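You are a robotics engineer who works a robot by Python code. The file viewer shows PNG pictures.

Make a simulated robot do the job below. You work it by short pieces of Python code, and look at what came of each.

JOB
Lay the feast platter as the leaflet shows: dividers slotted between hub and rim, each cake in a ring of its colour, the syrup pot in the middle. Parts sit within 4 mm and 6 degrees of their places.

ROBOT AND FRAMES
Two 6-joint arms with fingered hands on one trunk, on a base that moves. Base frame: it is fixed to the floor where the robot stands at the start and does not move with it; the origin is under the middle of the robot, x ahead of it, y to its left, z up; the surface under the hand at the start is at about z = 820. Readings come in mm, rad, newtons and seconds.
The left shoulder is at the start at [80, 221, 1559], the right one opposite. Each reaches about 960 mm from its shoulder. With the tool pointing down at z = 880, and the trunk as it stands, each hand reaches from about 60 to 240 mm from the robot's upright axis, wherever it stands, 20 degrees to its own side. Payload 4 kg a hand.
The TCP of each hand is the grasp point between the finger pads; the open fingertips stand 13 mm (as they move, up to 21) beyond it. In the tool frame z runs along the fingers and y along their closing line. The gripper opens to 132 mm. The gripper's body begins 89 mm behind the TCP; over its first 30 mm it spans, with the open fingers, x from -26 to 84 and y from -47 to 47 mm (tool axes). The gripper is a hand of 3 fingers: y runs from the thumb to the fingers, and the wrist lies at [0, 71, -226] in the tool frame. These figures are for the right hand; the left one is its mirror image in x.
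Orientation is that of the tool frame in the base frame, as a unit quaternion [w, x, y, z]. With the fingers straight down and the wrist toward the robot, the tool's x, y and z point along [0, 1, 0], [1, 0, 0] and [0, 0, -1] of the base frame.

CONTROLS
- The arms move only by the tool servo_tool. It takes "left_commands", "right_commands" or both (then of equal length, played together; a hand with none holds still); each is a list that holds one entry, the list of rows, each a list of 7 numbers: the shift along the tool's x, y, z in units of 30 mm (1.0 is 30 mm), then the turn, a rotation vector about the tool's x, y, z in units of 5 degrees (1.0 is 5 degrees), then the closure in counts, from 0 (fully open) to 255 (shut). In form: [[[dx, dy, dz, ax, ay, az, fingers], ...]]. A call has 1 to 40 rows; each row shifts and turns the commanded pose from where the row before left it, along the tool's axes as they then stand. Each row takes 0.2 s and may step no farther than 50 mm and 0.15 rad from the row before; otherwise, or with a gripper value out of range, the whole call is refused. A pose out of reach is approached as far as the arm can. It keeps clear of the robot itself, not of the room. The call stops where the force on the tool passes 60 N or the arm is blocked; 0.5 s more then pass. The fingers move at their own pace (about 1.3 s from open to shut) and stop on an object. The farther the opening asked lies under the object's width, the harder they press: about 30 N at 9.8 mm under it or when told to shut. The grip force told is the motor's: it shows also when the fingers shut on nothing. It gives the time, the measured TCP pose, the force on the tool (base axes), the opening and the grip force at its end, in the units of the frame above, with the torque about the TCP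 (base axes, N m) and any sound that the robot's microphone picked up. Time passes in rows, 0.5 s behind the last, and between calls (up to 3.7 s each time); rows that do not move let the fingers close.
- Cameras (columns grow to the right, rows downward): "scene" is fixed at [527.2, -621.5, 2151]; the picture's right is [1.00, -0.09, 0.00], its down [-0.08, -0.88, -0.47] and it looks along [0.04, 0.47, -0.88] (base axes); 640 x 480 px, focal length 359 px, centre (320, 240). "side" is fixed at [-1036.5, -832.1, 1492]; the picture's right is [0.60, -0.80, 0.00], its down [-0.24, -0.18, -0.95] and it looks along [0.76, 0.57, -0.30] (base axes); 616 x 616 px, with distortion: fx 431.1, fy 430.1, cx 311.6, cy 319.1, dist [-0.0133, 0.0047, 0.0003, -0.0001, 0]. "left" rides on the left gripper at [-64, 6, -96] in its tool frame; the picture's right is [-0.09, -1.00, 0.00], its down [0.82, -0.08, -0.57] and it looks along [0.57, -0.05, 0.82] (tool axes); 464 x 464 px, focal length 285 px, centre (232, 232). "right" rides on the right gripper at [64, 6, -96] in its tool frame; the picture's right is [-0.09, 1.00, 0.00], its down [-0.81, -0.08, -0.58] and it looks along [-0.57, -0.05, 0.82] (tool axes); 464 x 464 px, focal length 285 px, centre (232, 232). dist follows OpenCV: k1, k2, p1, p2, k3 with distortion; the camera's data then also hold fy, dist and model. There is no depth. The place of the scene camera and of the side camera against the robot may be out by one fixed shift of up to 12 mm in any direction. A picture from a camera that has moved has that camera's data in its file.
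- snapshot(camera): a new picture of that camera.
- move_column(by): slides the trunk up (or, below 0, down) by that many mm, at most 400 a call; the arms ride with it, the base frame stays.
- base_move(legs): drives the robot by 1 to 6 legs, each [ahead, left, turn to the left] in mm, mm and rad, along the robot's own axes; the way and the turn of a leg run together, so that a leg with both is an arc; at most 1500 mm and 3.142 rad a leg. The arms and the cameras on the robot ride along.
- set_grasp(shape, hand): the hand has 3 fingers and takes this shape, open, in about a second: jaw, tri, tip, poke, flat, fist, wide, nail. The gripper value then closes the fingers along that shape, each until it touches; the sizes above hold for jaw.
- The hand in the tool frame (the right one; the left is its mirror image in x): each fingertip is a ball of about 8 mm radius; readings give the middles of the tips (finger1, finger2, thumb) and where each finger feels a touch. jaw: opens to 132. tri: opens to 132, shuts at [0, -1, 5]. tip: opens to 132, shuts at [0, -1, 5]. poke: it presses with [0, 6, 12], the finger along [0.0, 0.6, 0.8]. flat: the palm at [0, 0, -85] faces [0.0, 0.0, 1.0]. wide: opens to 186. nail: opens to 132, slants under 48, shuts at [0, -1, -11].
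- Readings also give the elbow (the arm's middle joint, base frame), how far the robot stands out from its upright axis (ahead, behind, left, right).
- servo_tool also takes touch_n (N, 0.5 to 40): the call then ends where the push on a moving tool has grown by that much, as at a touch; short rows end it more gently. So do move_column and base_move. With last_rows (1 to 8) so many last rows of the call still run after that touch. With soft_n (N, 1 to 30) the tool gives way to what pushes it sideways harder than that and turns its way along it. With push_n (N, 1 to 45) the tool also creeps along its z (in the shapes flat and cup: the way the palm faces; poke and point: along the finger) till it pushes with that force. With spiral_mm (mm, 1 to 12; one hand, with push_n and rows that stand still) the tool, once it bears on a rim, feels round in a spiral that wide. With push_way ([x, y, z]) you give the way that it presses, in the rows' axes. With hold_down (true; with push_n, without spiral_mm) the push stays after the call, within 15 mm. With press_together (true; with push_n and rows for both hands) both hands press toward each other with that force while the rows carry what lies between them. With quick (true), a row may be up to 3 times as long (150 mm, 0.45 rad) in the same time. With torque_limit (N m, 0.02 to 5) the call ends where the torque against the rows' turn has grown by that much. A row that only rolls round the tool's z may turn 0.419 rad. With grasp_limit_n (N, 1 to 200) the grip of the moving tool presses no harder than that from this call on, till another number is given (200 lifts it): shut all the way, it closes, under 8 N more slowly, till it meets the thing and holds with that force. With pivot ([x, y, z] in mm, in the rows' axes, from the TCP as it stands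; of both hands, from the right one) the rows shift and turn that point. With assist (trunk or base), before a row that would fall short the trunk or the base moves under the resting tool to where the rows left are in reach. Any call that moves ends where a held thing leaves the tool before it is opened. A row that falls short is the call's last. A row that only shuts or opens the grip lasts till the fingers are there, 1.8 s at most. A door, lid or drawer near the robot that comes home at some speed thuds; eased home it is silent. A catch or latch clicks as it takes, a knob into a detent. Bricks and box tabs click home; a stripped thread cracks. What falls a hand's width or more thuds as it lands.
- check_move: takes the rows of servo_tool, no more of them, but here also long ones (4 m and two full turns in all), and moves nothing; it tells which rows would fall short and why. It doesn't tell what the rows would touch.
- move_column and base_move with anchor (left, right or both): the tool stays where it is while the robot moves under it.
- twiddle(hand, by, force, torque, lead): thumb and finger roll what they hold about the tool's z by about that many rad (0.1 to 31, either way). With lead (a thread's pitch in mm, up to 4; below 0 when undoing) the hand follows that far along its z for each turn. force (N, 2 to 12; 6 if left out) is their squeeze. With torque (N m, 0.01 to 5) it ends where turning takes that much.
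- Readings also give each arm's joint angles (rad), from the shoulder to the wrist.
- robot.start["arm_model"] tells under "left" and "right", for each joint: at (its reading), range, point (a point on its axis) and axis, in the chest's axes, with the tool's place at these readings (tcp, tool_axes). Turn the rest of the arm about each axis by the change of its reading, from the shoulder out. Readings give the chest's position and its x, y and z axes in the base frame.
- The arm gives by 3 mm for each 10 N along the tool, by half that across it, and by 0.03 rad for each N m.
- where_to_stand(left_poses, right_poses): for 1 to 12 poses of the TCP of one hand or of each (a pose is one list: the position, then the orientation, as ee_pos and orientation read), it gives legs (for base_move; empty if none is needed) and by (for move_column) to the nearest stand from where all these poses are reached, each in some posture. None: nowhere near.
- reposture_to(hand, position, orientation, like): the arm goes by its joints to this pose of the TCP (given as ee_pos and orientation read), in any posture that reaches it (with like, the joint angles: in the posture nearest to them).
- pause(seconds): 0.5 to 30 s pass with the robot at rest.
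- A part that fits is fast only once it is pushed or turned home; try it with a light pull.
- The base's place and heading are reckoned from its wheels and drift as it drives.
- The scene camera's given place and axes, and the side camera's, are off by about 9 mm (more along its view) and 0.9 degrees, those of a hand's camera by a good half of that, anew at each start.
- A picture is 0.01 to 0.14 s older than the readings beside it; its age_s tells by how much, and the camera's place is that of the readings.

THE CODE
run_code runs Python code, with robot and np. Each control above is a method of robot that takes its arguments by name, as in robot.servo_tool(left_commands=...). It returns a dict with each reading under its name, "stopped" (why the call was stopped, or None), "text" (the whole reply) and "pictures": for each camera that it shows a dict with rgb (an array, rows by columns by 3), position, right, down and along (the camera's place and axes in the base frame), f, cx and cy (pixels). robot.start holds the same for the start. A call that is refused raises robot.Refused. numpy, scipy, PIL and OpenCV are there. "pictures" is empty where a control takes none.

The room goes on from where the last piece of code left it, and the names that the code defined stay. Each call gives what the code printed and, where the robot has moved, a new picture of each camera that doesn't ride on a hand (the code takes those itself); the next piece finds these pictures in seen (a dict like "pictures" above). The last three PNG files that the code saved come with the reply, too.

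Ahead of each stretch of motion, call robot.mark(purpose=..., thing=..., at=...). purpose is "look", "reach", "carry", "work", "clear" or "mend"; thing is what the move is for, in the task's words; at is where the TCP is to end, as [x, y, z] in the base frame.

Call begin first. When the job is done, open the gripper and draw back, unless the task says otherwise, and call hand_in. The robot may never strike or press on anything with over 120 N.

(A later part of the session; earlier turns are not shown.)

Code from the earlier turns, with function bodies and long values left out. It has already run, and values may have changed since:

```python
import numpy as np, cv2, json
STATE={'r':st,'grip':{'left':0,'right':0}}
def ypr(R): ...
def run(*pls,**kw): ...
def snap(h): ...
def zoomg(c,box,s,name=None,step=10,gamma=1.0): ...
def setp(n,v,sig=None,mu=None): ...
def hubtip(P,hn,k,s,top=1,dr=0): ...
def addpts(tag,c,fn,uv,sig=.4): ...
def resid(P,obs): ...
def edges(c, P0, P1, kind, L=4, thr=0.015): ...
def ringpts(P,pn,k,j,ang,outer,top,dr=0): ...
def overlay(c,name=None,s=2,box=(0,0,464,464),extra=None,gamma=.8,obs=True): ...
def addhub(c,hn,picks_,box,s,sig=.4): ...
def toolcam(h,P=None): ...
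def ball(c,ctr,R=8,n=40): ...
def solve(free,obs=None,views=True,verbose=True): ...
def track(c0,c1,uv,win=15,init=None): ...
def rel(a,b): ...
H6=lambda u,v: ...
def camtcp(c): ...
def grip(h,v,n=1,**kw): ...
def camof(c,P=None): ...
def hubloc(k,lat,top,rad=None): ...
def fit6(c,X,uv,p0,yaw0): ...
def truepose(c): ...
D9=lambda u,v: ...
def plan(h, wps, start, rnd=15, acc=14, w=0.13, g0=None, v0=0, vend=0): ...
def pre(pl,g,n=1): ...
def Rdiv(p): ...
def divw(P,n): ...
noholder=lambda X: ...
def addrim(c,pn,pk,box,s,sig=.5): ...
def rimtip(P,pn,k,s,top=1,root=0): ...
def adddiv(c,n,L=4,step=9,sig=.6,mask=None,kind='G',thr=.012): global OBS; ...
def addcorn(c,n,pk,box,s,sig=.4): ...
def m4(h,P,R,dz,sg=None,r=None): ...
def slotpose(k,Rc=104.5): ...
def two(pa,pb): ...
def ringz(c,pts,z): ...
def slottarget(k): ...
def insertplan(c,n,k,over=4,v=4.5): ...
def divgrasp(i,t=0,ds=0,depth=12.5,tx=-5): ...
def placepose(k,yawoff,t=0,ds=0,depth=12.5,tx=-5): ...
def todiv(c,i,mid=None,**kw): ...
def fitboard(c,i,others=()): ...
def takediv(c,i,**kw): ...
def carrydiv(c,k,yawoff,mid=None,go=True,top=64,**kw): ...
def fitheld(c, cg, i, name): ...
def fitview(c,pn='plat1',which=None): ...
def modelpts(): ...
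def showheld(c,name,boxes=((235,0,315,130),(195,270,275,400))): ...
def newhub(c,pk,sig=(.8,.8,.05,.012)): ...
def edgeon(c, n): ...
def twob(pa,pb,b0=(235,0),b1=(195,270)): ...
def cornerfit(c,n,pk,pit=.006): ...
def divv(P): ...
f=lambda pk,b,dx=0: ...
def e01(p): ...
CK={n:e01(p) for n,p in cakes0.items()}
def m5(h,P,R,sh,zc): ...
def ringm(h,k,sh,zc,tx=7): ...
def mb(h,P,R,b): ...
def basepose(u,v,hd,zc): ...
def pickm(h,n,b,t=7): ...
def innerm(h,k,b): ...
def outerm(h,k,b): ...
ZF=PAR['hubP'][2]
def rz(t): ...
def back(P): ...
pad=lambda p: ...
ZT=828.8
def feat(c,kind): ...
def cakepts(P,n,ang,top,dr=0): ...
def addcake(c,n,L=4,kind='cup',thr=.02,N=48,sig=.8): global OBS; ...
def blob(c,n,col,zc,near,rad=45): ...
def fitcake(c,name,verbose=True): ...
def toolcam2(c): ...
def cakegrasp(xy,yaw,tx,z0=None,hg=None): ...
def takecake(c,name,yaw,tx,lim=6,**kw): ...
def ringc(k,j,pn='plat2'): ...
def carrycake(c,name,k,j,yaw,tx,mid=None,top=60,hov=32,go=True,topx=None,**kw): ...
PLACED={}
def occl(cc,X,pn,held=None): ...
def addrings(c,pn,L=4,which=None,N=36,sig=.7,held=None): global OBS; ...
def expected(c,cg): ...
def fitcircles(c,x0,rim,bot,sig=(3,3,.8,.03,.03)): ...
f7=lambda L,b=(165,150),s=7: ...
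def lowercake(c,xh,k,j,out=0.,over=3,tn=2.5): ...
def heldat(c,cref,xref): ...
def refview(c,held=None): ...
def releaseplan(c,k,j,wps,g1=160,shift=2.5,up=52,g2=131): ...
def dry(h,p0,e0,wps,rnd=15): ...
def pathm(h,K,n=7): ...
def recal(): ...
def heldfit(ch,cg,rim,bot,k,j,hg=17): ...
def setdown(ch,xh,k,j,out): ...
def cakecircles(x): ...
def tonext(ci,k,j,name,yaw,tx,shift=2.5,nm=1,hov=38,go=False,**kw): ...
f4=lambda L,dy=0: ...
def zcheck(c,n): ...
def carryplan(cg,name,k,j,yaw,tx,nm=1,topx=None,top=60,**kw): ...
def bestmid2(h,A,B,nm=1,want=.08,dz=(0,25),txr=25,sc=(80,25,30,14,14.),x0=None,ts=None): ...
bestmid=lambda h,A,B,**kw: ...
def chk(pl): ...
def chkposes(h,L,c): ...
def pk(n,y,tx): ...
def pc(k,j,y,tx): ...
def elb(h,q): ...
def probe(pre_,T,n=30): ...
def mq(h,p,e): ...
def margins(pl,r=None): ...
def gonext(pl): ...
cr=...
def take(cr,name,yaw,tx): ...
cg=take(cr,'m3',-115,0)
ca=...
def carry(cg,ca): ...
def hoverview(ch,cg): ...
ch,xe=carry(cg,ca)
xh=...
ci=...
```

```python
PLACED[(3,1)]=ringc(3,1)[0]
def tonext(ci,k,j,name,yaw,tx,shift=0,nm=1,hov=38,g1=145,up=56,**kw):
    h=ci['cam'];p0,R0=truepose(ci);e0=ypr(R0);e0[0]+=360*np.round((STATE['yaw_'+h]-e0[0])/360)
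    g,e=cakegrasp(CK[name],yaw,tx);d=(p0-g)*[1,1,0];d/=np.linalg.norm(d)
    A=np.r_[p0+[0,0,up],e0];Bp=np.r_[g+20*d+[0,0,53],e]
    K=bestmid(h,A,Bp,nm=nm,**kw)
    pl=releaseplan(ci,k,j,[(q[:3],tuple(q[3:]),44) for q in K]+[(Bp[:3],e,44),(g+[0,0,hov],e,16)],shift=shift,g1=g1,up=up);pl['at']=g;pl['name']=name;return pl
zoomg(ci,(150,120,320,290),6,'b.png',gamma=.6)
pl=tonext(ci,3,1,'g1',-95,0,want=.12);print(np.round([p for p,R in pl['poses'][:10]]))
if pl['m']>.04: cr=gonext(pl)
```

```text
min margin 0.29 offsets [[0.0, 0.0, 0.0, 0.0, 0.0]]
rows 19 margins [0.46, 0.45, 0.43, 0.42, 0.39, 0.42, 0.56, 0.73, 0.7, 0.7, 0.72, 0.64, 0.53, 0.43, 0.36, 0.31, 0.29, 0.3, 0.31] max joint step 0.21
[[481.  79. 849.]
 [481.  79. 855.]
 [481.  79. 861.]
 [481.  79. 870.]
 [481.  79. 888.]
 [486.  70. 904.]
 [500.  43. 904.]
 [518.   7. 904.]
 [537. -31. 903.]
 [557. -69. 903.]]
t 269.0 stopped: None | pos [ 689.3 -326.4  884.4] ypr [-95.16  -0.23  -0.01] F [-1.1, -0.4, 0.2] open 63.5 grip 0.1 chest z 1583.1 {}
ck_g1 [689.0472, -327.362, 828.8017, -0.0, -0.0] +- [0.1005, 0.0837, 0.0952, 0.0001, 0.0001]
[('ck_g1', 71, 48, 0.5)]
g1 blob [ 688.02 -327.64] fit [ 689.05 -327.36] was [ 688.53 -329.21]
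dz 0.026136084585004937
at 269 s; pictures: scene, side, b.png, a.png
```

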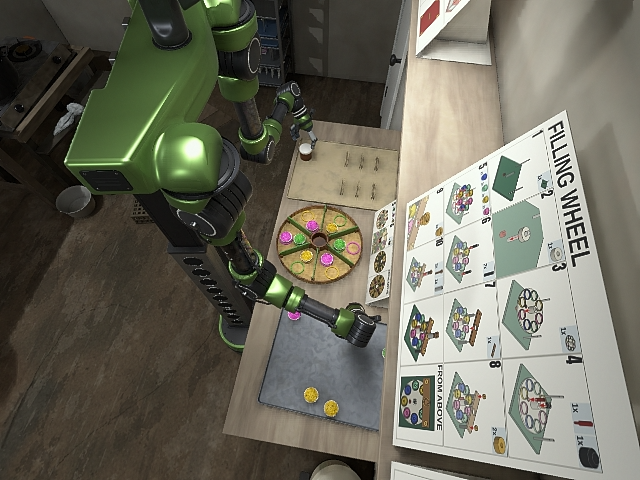

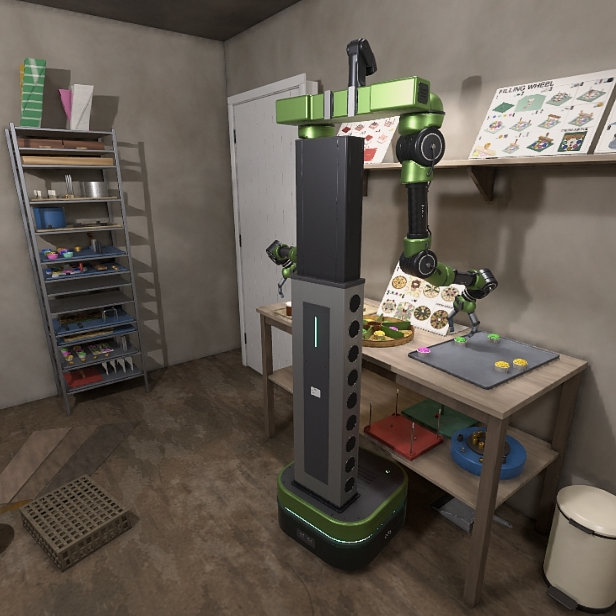

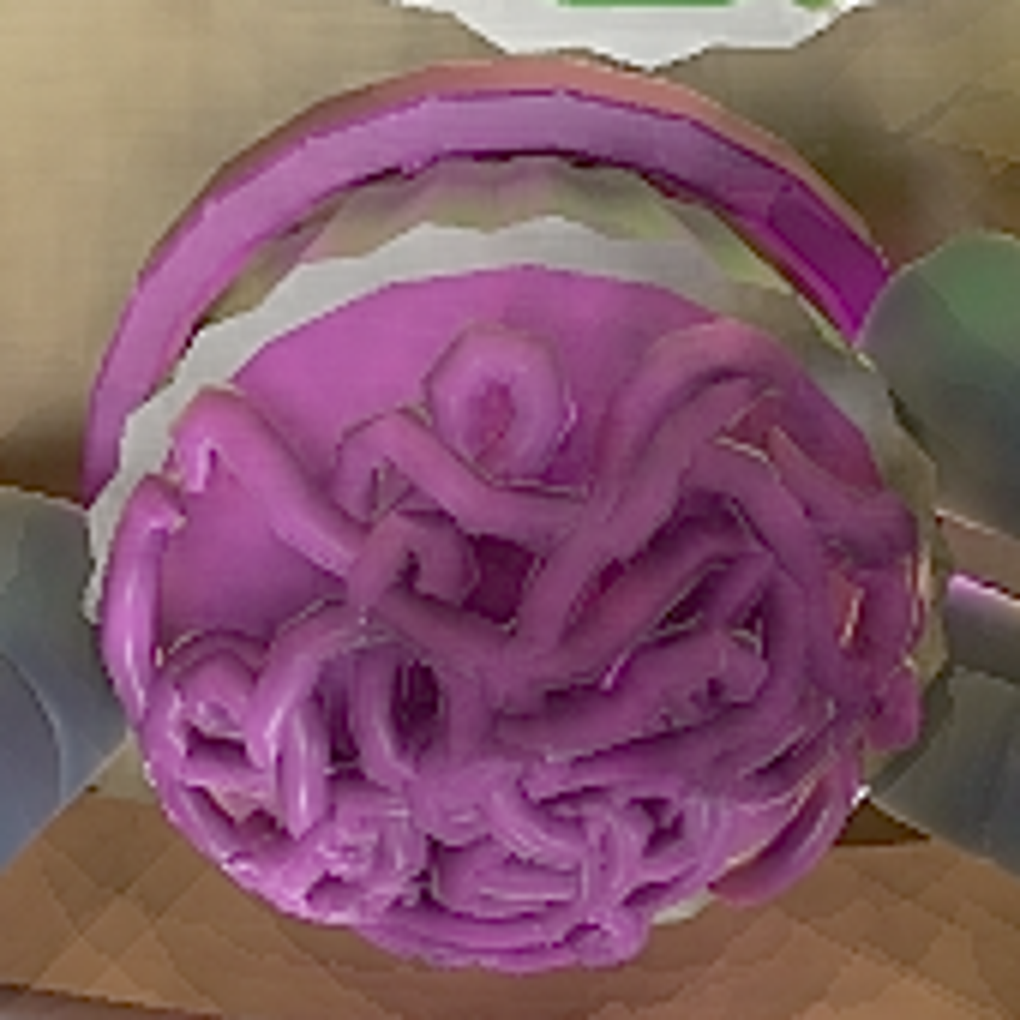

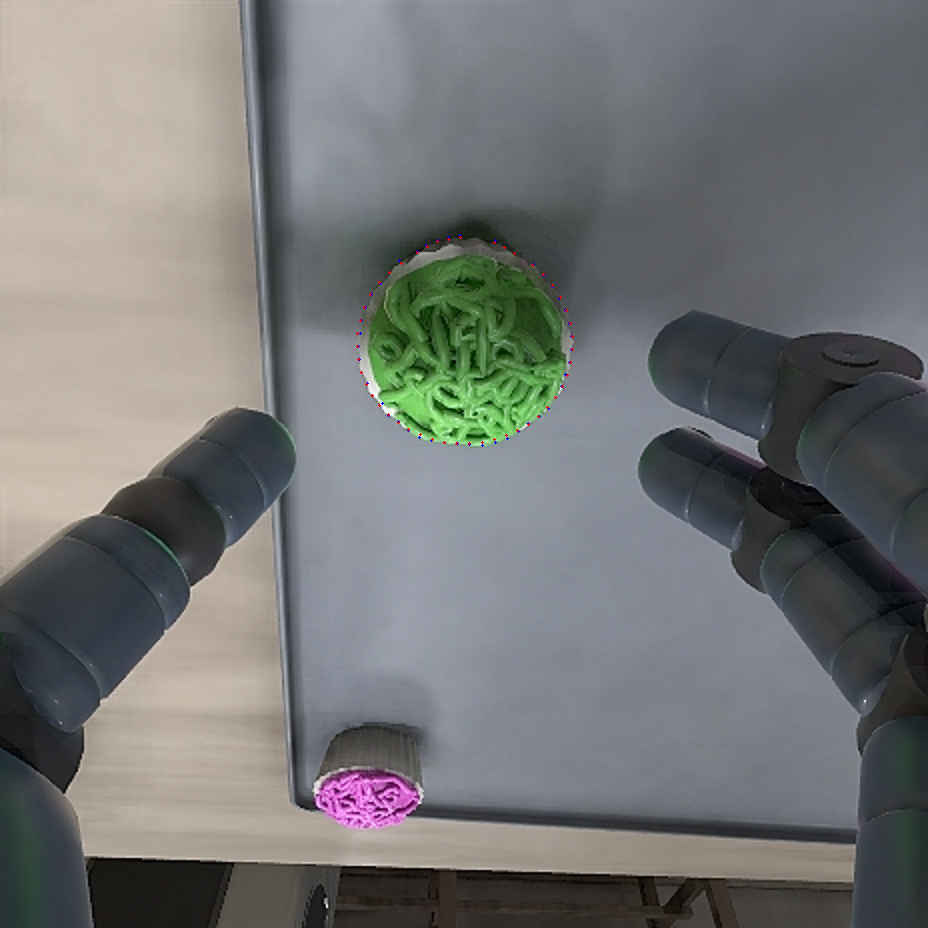

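```python
def take(cr,name,yaw,tx,hg=16):
    cg=takecake(cr,name,yaw,tx,z0=ZT+np.clip(.6*STATE['dz'],-1.5,1),hg=hg)
    if cg is not None: zoomg(cg,(160,140,315,295),7,'a.png',gamma=.7)
    return cg
cg=take(cr,'g1',-95,0)
if cg is not None: ca=carryplan(cg,'g1',4,1,-52,0,want=.12);print(ca)
```

```text
rows 8 margins [0.32, 0.33, 0.34, 0.35, 0.37, 0.38, 0.39, 0.4] max joint step 0.02
t 271.3 stopped: None | pos [ 689.4 -326.6  847.5] ypr [-94.7    0.34   0.01] F [0.4, 0.3, 0.7] open 63.5 grip 0.1 chest z 1583.1 {}
t 272.9 stopped: None | pos [ 689.3 -326.2  847. ] ypr [-94.7    0.23   0.01] F [-0.4, 0.6, 0.0] open 42.9 grip 6.4 chest z 1583.0 {'right_touch': [[10.8, 23.6, 3.5], [-8.0, 23.7, 4.1], [0.8, -22.9, 3.0]]}
[[11.8, 29.1, 4.6], [-12.2, 27.9, 5.4], [0.5, -29.7, 3.9]]
tcp [ 688.79 -326.79  848.65] aim [ 689.14 -326.27  849.32]
touch r,h 25.3 16.4
touch r,h 24.6 15.7
touch r,h 23.5 16.9
min margin 0.26 offsets [[0.0, 0.0, 0.0, 0.0, 0.0]]
rows 14 margins [0.38, 0.36, 0.31, 0.27, 0.26, 0.26, 0.27, 0.3, 0.34, 0.39, 0.44, 0.47, 0.5, 0.52] max joint step 0.17
{'name': 'g1', 'k': 4, 'j': 1, 'yaw': -52, 'tx': 0, 'mid': [(array([ 597.86, -185.57,  904.44]), (np.float64(-73.35016891333251), np.float64(0.1145132294764806), np.float64(0.004699767202963924)), None, 42)], 'topx': None, 'top': 60}
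at 273 s; pictures: scene, side, a.png
```

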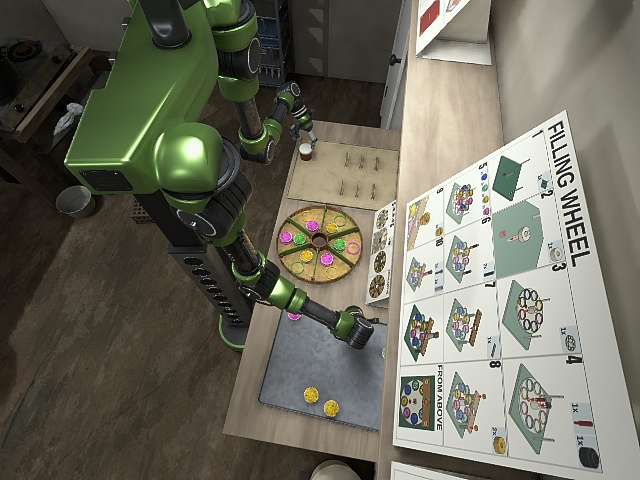

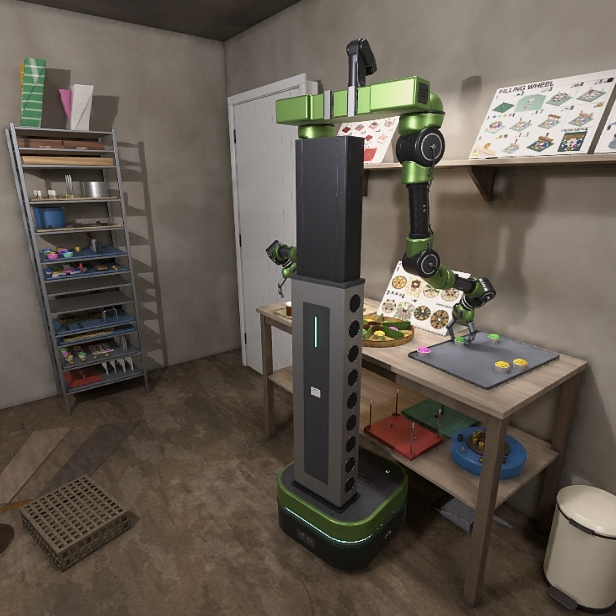

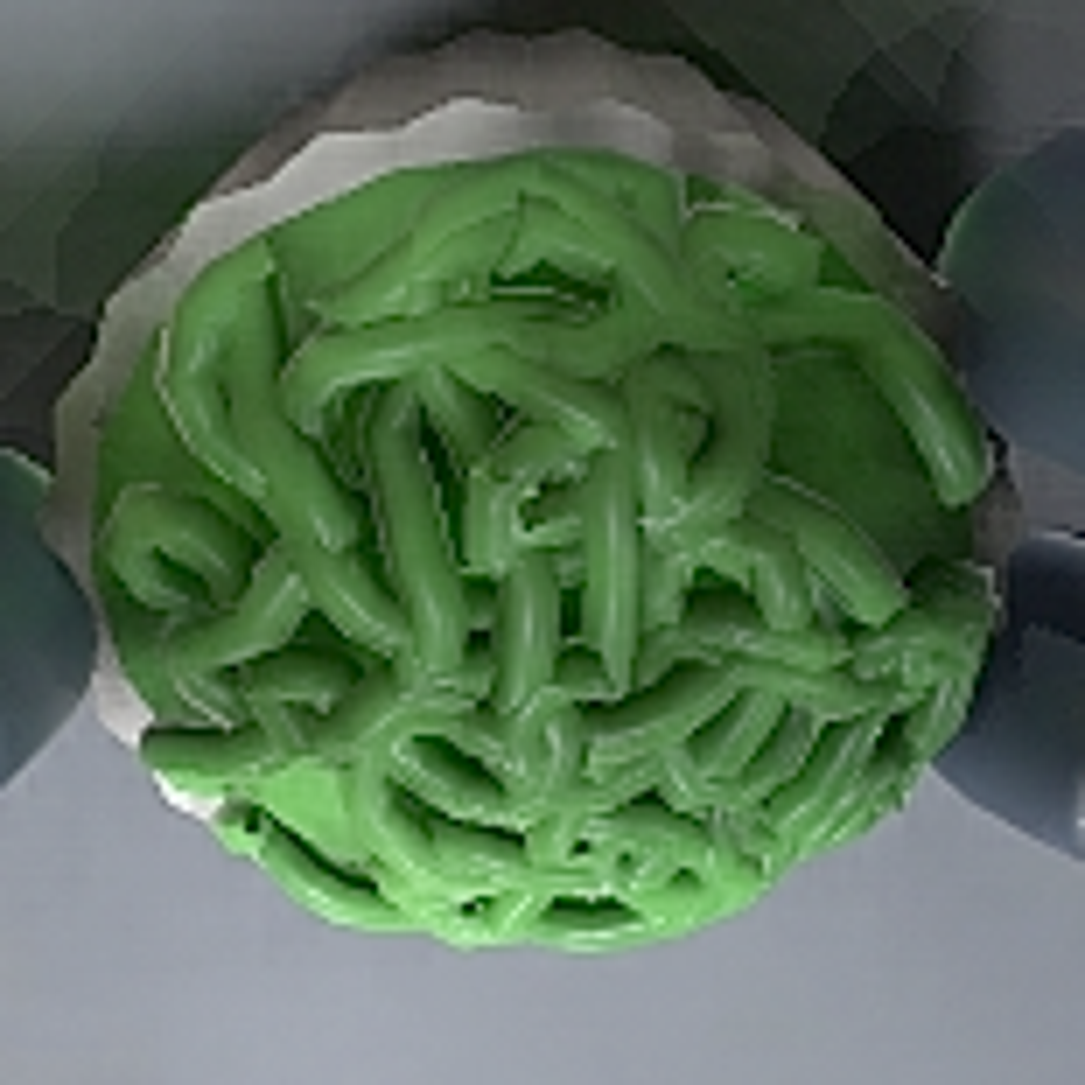

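```python
ca=carryplan(cg,'g1',4,1,-44,0,want=.12)
ch,xe=carry(cg,ca)
```

```text
min margin 0.24 offsets [[0.0, 0.0, 0.0, 0.0, 0.0]]
rows 14 margins [0.38, 0.36, 0.31, 0.27, 0.24, 0.24, 0.24, 0.26, 0.29, 0.33, 0.36, 0.38, 0.41, 0.43] max joint step 0.17
rows 14 margins [0.38, 0.36, 0.31, 0.27, 0.24, 0.24, 0.24, 0.26, 0.29, 0.33, 0.36, 0.38, 0.41, 0.43] max joint step 0.17
t 276.2 stopped: None | pos [515.  -55.2 881.5] ypr [-43.95  -0.11   0.04] F [0.1, -0.4, -0.9] open 42.9 grip 5.5 chest z 1583.0 {'right_touch': [[10.0, 22.6, 4.1], [-8.2, 22.9, 4.4], [0.3, -22.5, 3.0]]}
[('rings', 73, 26, 0.35)]
view corr [-1.32 -0.26 -0.8 ]
[515.35 -56.87 863.48  -0.     0.  ]
at 276 s; pictures: scene, side, a.png, b.png
```

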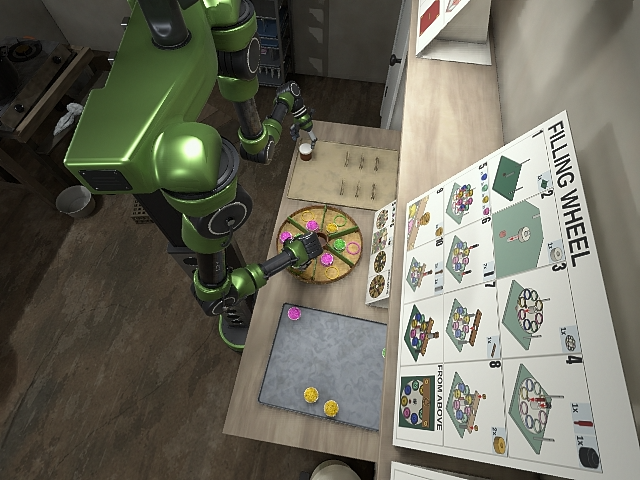

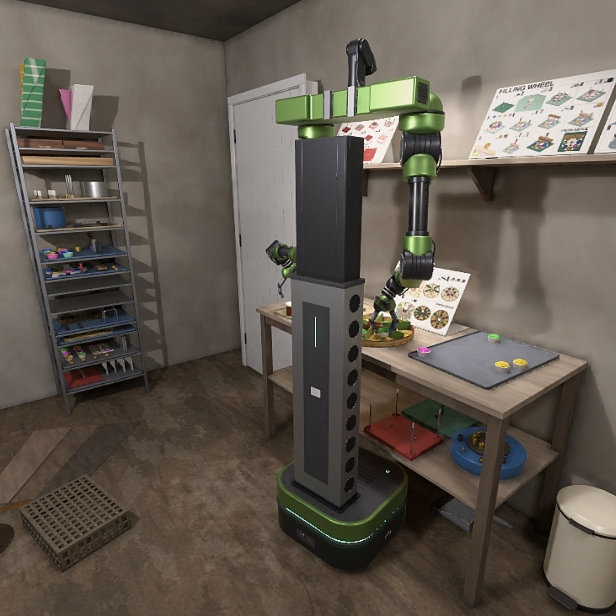

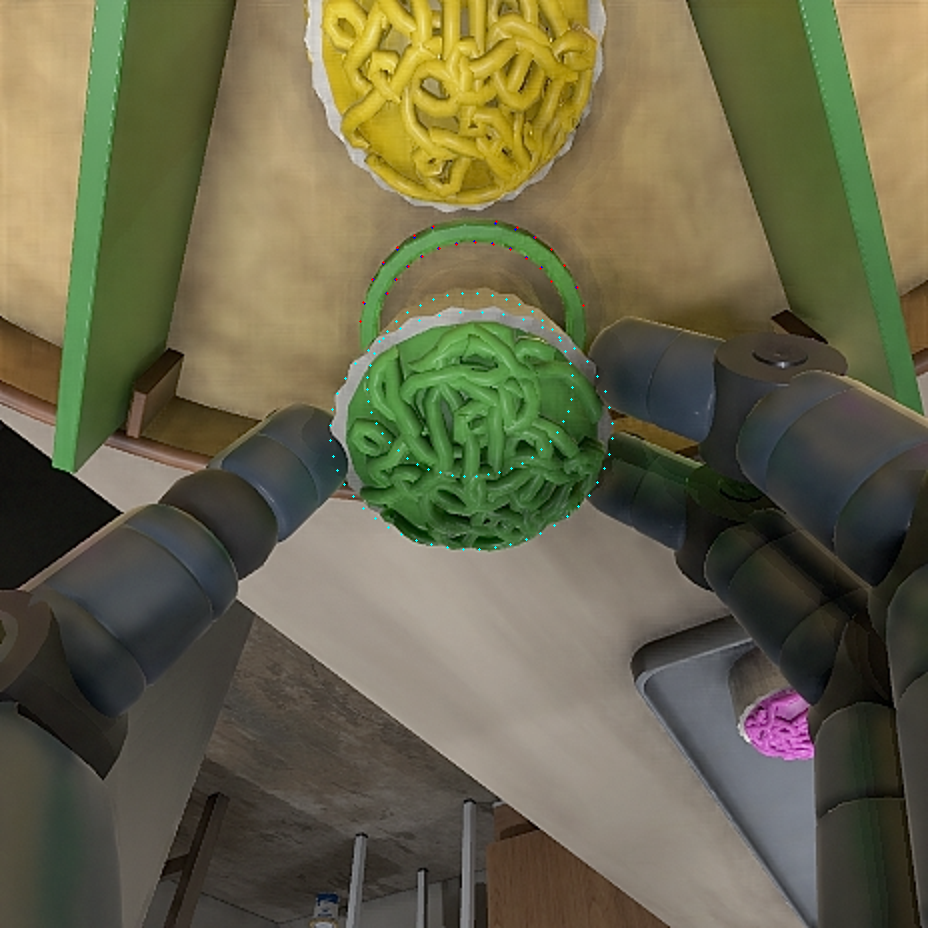

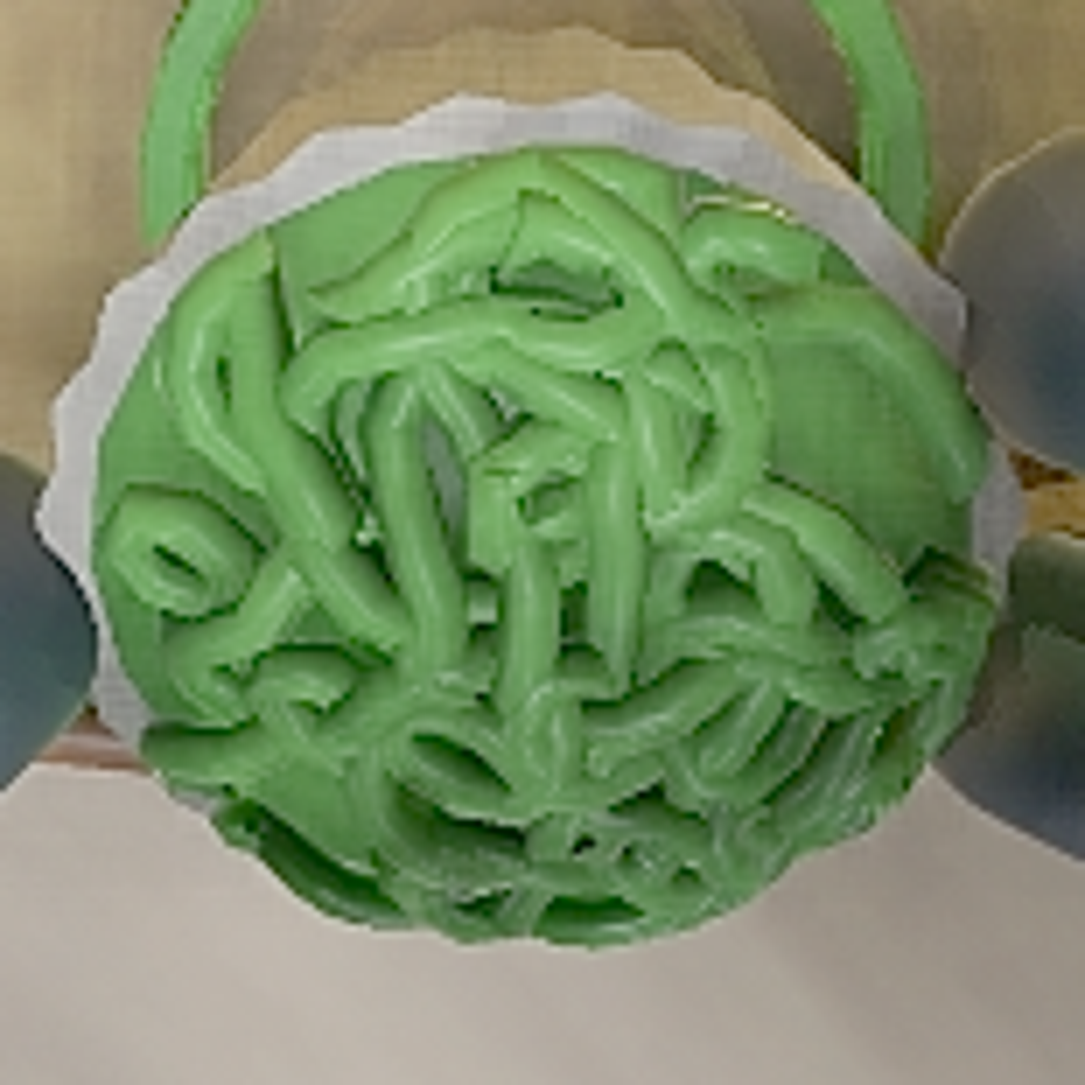

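```python
xh=heldfit(ch,cg,[(195,205),(265,180),(315,133),(400,125),(460,94),(535,104),(610,94),(670,125),(750,130),(795,175),(870,200),(965,300),(1028,495),(1008,560),(185,800),(100,715),(97,630),(35,520),(55,470),(55,405),(95,360),(110,295)],[(305,97),(355,90),(380,58),(440,52),(485,29),(535,38),(580,27),(620,46),(675,50),(715,85),(765,100)],4,1,hg=15)
def setdown(ch,xh,k,j,out):
    ci=lowercake(ch,xh,k,j,out=out)
    xi=heldat(ci,ch,xh);print('cake',xi,'err',xi[:3]-ringc(k,j)[0])
    overlay(ci,'a.png');zoomg(ci,(150,120,320,290),6,'b.png',gamma=.6);return ci
if np.linalg.norm((xh[:3]-ringc(4,1)[0])[:2])<5 and np.abs(xh[3:]).max()<.05: ci=setdown(ch,xh,4,1,0.3)
```

```text
circle res mm [ 0.3 -0.5  0.4 -0.5  0.4 -0.3  0.3 -0.6  0.3 -0.7  0.2  0.2  0.  -0.8 -0.2  0.3 -1.8  0.4 -0.4  0.2 -0.7  0.3  0.3 -0.8  0.2 -0.5  0.3 -0.4  0.4
 -0.3  0.3 -0.5  0.3]
exp [515.35 -56.87 863.48] fit [516.08 -56.72 862.68] off ring [ 0.35  1.11 31.94] in tool [0.47 1.43 5.64] tilt [-0.07 -0.38]
shift [ -0.57  -1.32 -31.94]
rows 10 margins [0.44, 0.45, 0.46, 0.47, 0.48, 0.48, 0.49, 0.49, 0.5, 0.5] max joint step 0.02
t 279.0 stopped: stopped in row 10 (right hand): the force on the tool changed by as much as was asked; the commanded pose now lies on the row's line, as far along as the tool got | pos [514.  -57.4 848. ] ypr [-43.95   0.     0.  ] F [0.3, 0.2, -0.6] open 42.9 grip 6.0 chest z 1582.9 {'right_touch': [[10.5, 23.1, 3.9], [-8.1, 23.5, 4.1], [-0.1, -22.8, 1.9]]}
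left to go [-0.2  -1.14 -1.58] [[11.8, 29.1, 4.6], [-12.2, 27.9, 5.4], [0.5, -29.7, 3.9]]
cake [515.35 -59.17 829.16  -0.    -0.01] err [-0.38 -1.34 -1.58]
at 279 s; pictures: scene, side, a.png, b.png
```

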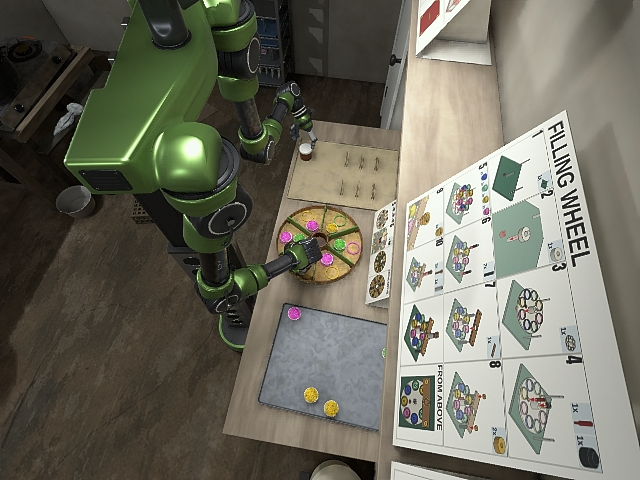

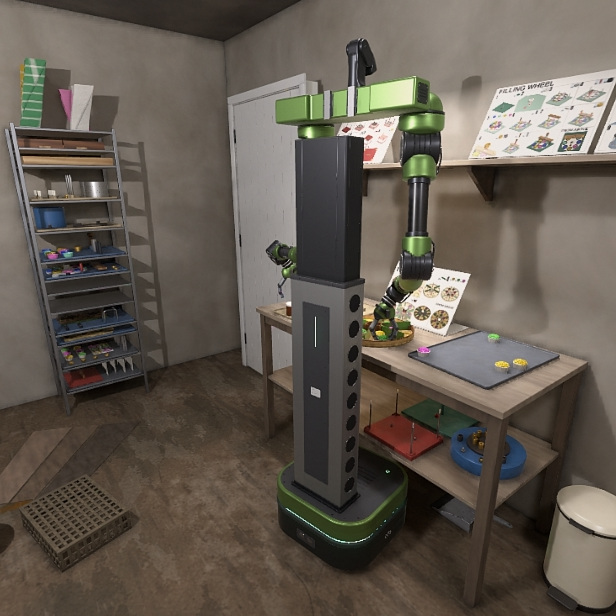

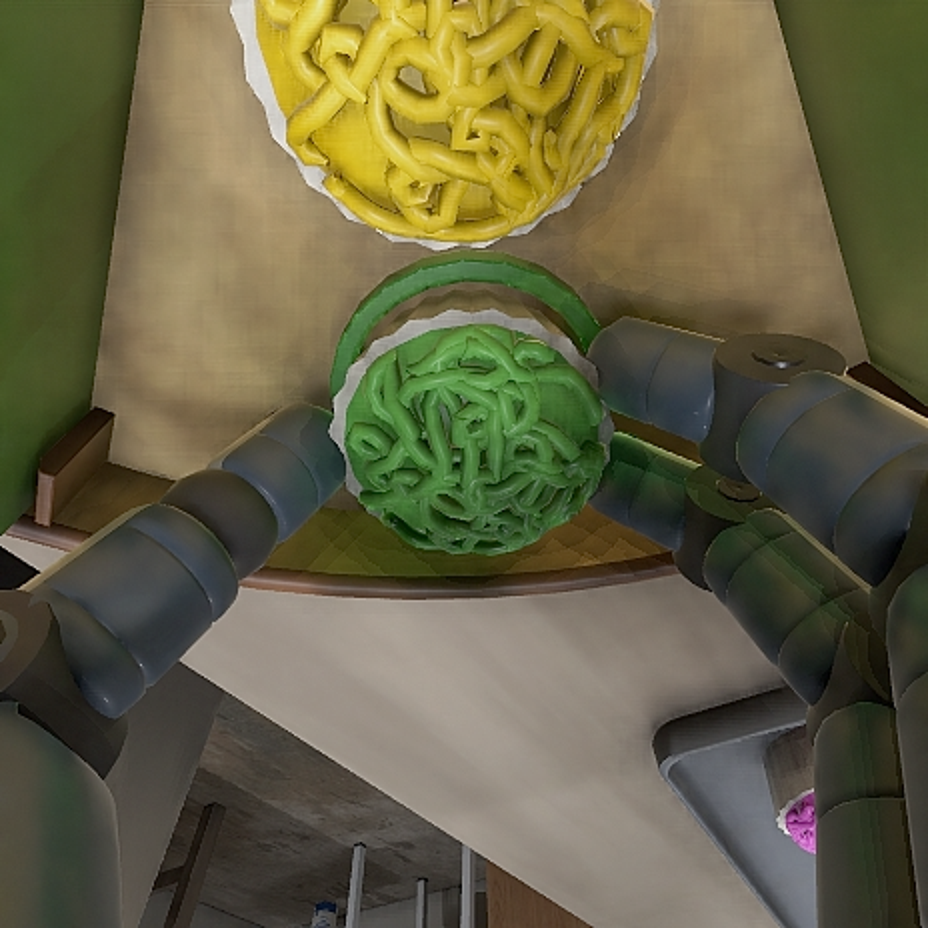

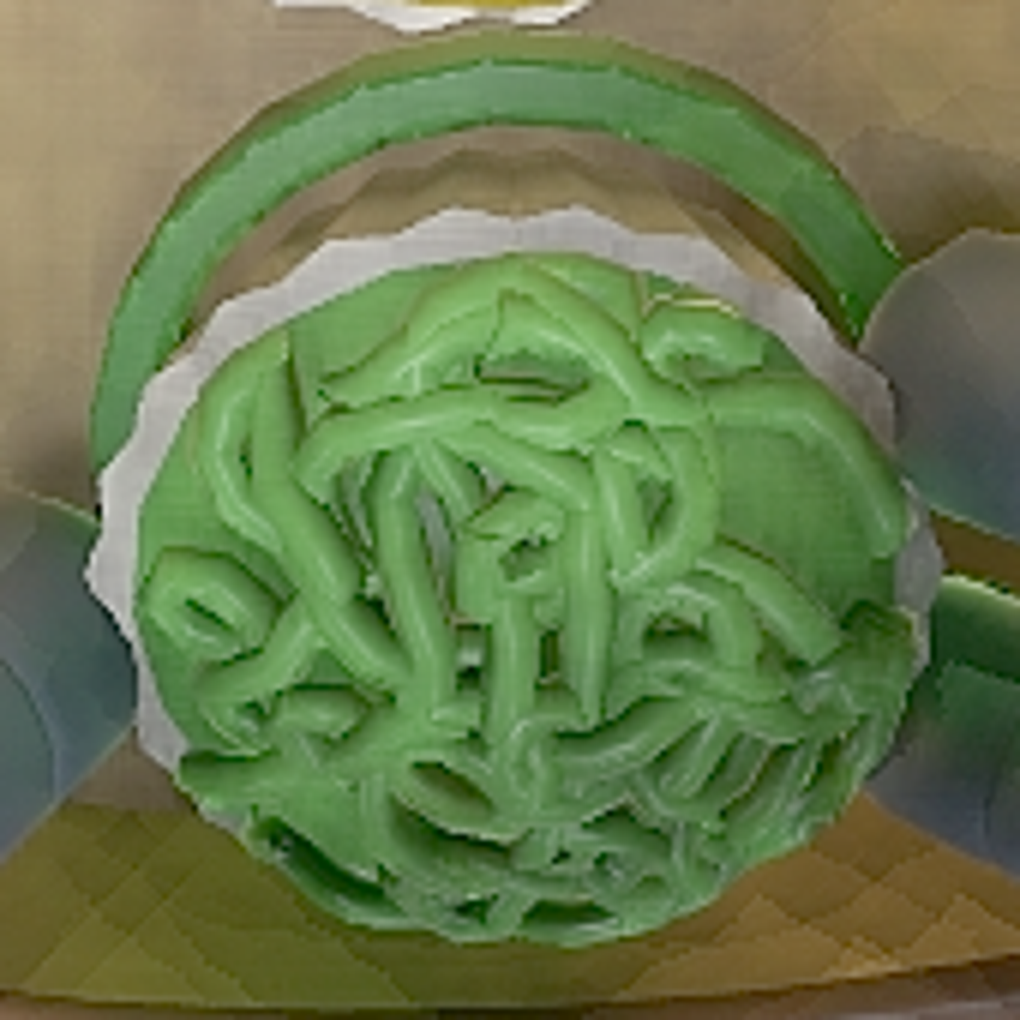

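```python
PLACED[(4,1)]=ringc(4,1)[0]
ys=list(range(0,221,10));print('     ',' '.join('%5d'%y for y in ys))
for n in ('m1','g3','y2','y3'):
    print(n,'  ',' '.join('%5.2f'%min(mq('right',cakegrasp(CK[n],y,0)[0]+[0,0,z],(y,0,0))[0] for z in (0,38,50)) for y in ys))
for k in (0,1,2,5):
    print(k,1,' ',' '.join('%5.2f'%min(mq('right',cakegrasp(ringc(k,1)[0][:2],y,0,z0=ZF)[0]+[0,0,z],(y,0,0))[0] for z in (0,32,58)) for y in ys),round(ringc(k,1)[1]))
def leg(a,ya,b,yb,**kw):
    P=lambda n:np.r_[CK[n],901] if isinstance(n,str) else np.r_[ringc(n,1)[0][:2],906]
    print(a,ya,'->',b,yb,end=': ');return bestmid('right',np.r_[P(a),ya,0,0],np.r_[P(b),yb,0,0],**kw)
leg(4,-44,'y2',-125);leg('y2',-125,2,5);leg(2,5,'m1',50);leg(4,-44,'m1',45);leg(4,-44,'m1',45,nm=2);leg('m1',50,0,85);leg('y2',110,5,184);leg('y3',115,2,195);leg('g3',112,1,145)
```

```text
0    10    20    30    40    50    60    70    80    90   100   110   120   130   140   150   160   170   180   190   200   210   220
m1    -0.05 -0.03  0.00  0.04  0.09  0.14  0.21  0.28  0.36  0.45  0.49  0.46  0.43  0.40  0.38  0.36  0.35 -0.04 -0.40 -0.63 -0.72 -0.72 -0.72
g3    -1.00 -1.00 -1.00 -1.00 -1.00 -1.00  0.17  0.31  0.41  0.50  0.56  0.62  0.66  0.56  0.30  0.00  0.03  0.32  0.58  0.66  0.62  0.56  0.49
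y2     0.17  0.26  0.35  0.45  0.56  0.68  0.69  0.61  0.54  0.49  0.36  0.06 -0.02  0.29  0.50  0.55  0.62  0.66  0.65  0.59  0.48  0.38  0.28
y3     0.20  0.27  0.36  0.45  0.55  0.66  0.77  0.89  0.91  0.71  0.47  0.19 -0.11  0.14  0.42  0.67  0.80  0.78  0.77  0.68  0.57  0.47  0.38
0 1    0.06 -1.00 -1.00 -1.00 -1.00 -1.00  0.06  0.10  0.15  0.21  0.28  0.37  0.46  0.56  0.67  0.77  0.82  0.85  0.67  0.43  0.16 -0.14  0.15 -15
1 1   -1.00 -1.00 -1.00 -1.00 -1.00 -1.00 -1.00 -1.00 -1.00 -1.00 -1.00 -1.00 -1.00 -1.00  0.20  0.33  0.43  0.51  0.57  0.62  0.58  0.32  0.04 45
2 1    0.23  0.17  0.12 -1.00 -1.00 -1.00 -1.00 -1.00 -1.00 -1.00  0.09  0.15  0.21  0.28  0.36  0.45  0.55  0.55  0.56  0.57  0.59  0.61  0.47 105
5 1   -0.11 -0.14 -0.15 -0.15 -0.13 -0.10 -0.05  0.00  0.07  0.15  0.24  0.34  0.45  0.56  0.68  0.80  0.83  0.81  0.58  0.30 -0.02  0.07  0.38 285
4 -44 -> y2 -125: min margin 0.08 offsets [[28.4, 0.0, -1.6, -1.5, -1.7]]
y2 -125 -> 2 5: min margin 0.08 offsets [[-8.2, 0.0, -4.5, -1.8, 0.7]]
2 5 -> m1 50: min margin 0.08 offsets [[-8.2, 0.0, 9.8, -18.3, -1.9]]
4 -44 -> m1 45: min margin 0.08 offsets [[-13.5, 0.0, 11.1, -13.9, -1.6]]
4 -44 -> m1 45: min margin 0.08 offsets [[-8.3, 0.0, -2.9, -3.1, 0.3], [-12.9, 0.0, 4.1, -9.8, -0.7]]
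m1 50 -> 0 85: min margin 0.08 offsets [[-9.9, 0.0, 5.5, -3.4, -1.2]]
y2 110 -> 5 184: min margin 0.06 offsets [[-42.7, 0.0, -6.6, -4.0, 2.6]]
y3 115 -> 2 195: min margin 0.04 offsets [[-24.5, 0.0, -13.2, -0.0, 3.3]]
g3 112 -> 1 145: min margin 0.61 offsets [[0.0, 0.0, 0.0, 0.0, 0.0]]
at 279 s; pictures: none, as the robot has not moved
```

```python
pl=tonext(ci,4,1,'y2',-125,0,want=.12)
if pl['m']>.04: cr=gonext(pl)
```

```text
min margin 0.12 offsets [[40.8, 0.0, -4.7, -3.2, -1.8]]
rows 20 margins [0.5, 0.49, 0.47, 0.45, 0.41, 0.37, 0.36, 0.33, 0.3, 0.26, 0.23, 0.21, 0.17, 0.14, 0.12, 0.12, 0.13, 0.15, 0.17, 0.19] max joint step 0.2
t 284.3 stopped: None | pos [ 520.2 -532.   885.7] ypr [-124.91   -0.18   -0.18] F [0.2, -1.3, 0.4] open 63.4 grip 0.1 chest z 1583.8 {}
ck_y2 [520.8963, -533.1046, 828.8551, 0.0, 0.0] +- [0.1009, 0.1007, 0.096, 0.0001, 0.0001]
[('ck_y2', 75, 48, 0.91)]
y2 blob [ 520.43 -533.07] fit [ 520.9 -533.1] was [ 521.4 -533.1]
dz 1.0023720483004581
at 284 s; pictures: scene, side, a.png
```

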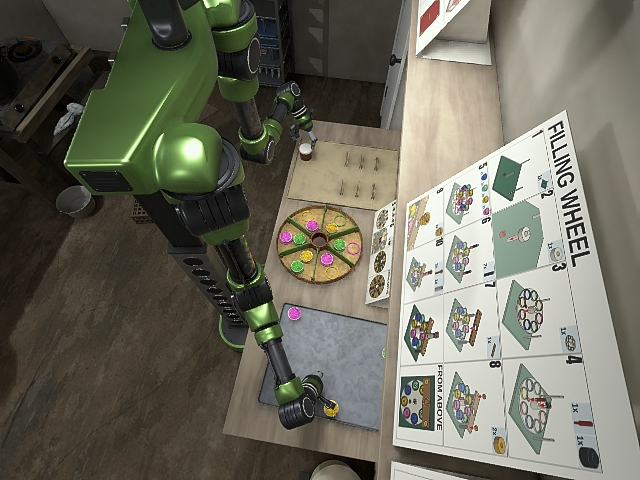

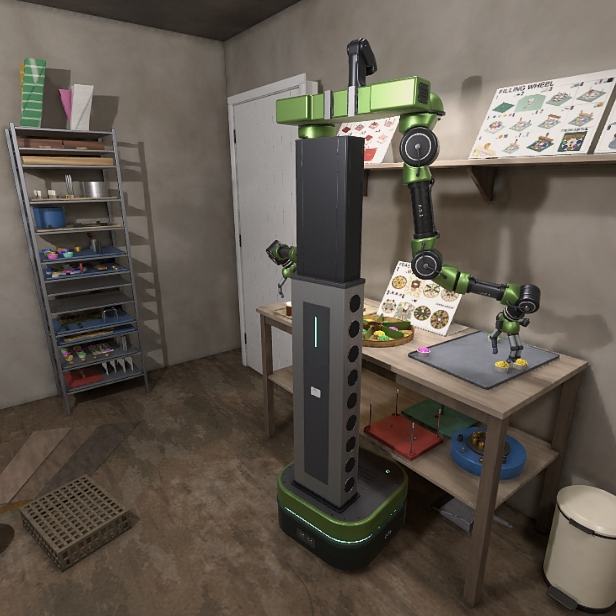

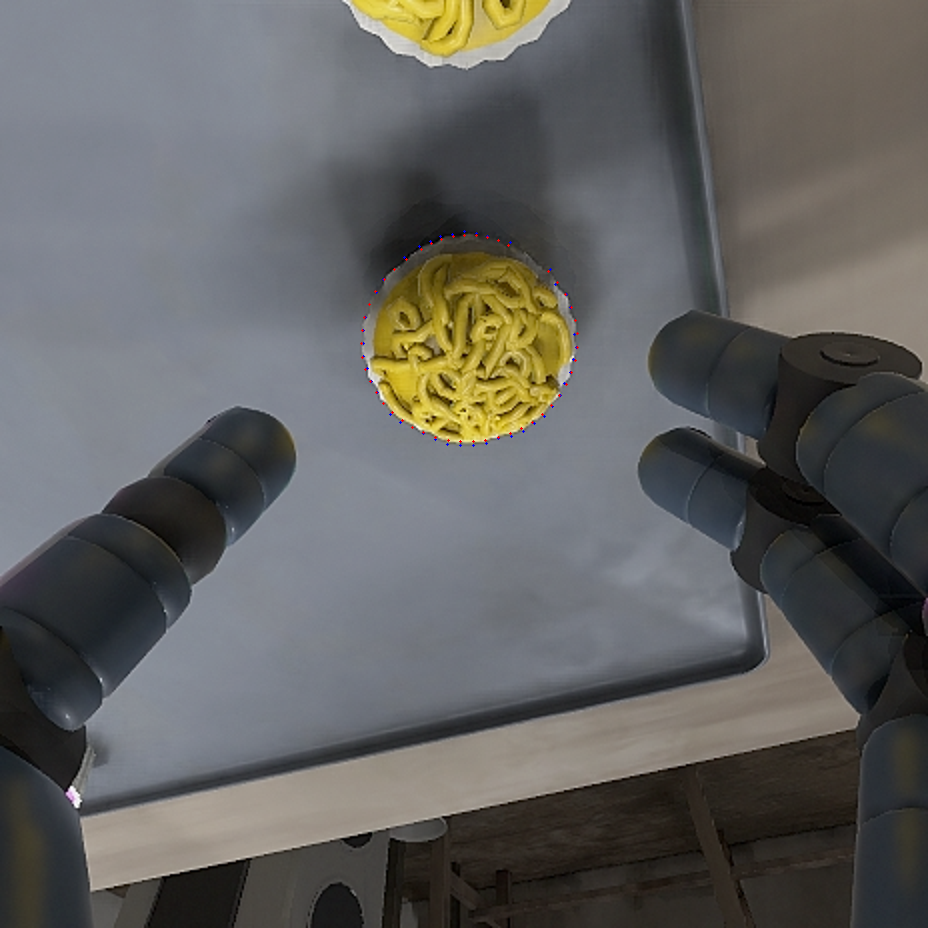

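```python
STATE['dz']=0
cg=take(cr,'y2',-125,0)
if cg is not None: ca=carryplan(cg,'y2',2,1,2,0,want=.1);print(ca)
```

```text
rows 8 margins [0.2, 0.21, 0.22, 0.24, 0.25, 0.26, 0.28, 0.29] max joint step 0.02
t 286.5 stopped: None | pos [ 523.2 -531.6  848.3] ypr [-125.02    0.4    -0.12] F [0.6, 0.4, -0.3] open 63.4 grip 0.0 chest z 1583.7 {}
t 288.0 stopped: None | pos [ 523.1 -531.6  848.2] ypr [-125.02    0.4    -0.12] F [-0.1, 0.0, -0.1] open 42.0 grip 6.0 chest z 1583.7 {'right_touch': [[8.6, 22.6, 4.0], [-9.4, 23.3, 4.6], [-1.8, -23.7, 2.4]]}
[[12.4, 28.6, 5.2], [-12.3, 29.8, 5.4], [-0.2, -29.9, 4.8]]
tcp [ 523.67 -532.3   849.65] aim [ 521.53 -532.2   849.3 ]
touch r,h 22.9 17.0
touch r,h 22.4 16.2
touch r,h 25.9 18.4
min margin 0.1 offsets [[-14.6, 0.0, -3.6, -1.5, -0.1]]
rows 24 margins [0.27, 0.24, 0.19, 0.14, 0.11, 0.1, 0.1, 0.12, 0.15, 0.19, 0.24, 0.28, 0.3, 0.31, 0.3, 0.29, 0.27, 0.25, 0.23, 0.22, 0.22, 0.24, 0.28, 0.31] max joint step 0.2
{'name': 'y2', 'k': 2, 'j': 1, 'yaw': 2, 'tx': 0, 'mid': [(array([ 566.88, -171.1 ,  904.94]), (np.float64(-65.06119979185675), np.float64(0.1181578246224886), np.float64(-1.5877116992416427)), None, 42)], 'topx': None, 'top': 60}
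at 288 s; pictures: scene, side, a.png
```

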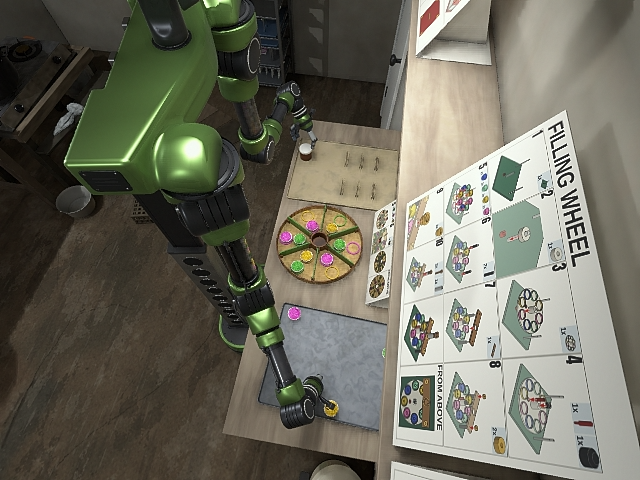

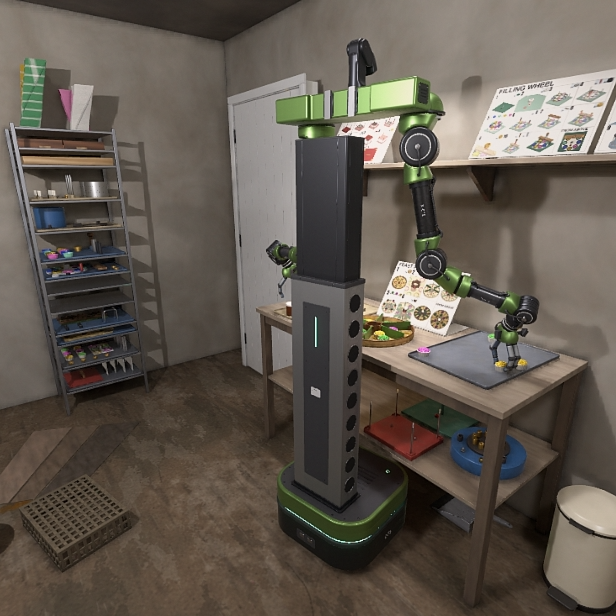

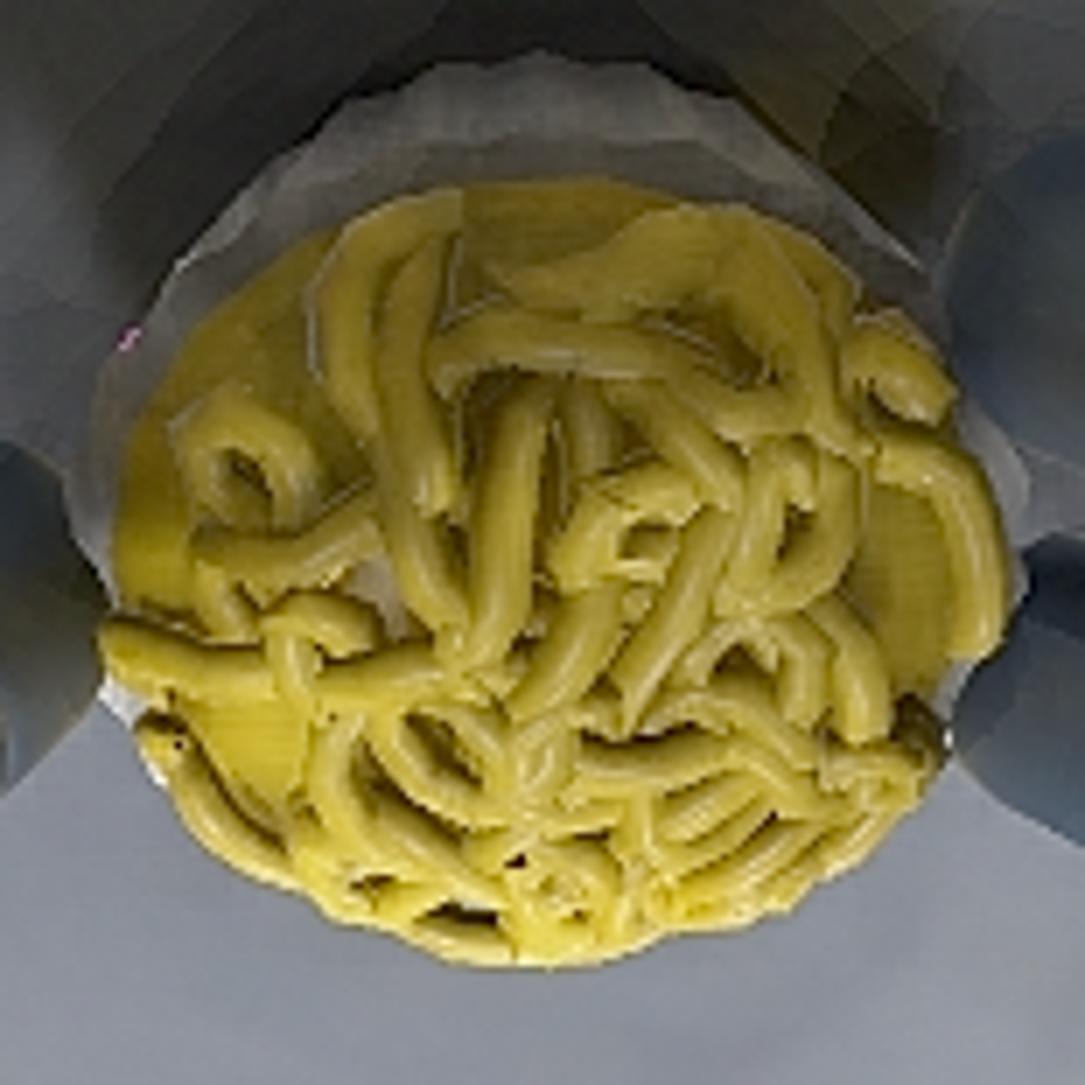

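```python
ch,xe=carry(cg,ca)
```

```text
rows 24 margins [0.27, 0.24, 0.19, 0.14, 0.11, 0.1, 0.1, 0.12, 0.15, 0.19, 0.24, 0.28, 0.3, 0.31, 0.3, 0.29, 0.27, 0.25, 0.23, 0.22, 0.22, 0.24, 0.28, 0.31] max joint step 0.2
t 293.4 stopped: None | pos [579.9 177.6 885.8] ypr [ 1.78  0.16 -0.16] F [1.1, -0.3, -0.2] open 41.4 grip 5.6 chest z 1585.0 {'right_touch': [[10.0, 22.8, 4.5], [-9.2, 24.0, 3.9], [-1.1, -22.9, 2.3]]}
[('rings', 77, 28, 0.49)]
view corr [-0.29 -1.07  0.24]
[581.45 176.86 863.65  -0.    -0.  ]
at 293 s; pictures: scene, side, a.png, b.png
```

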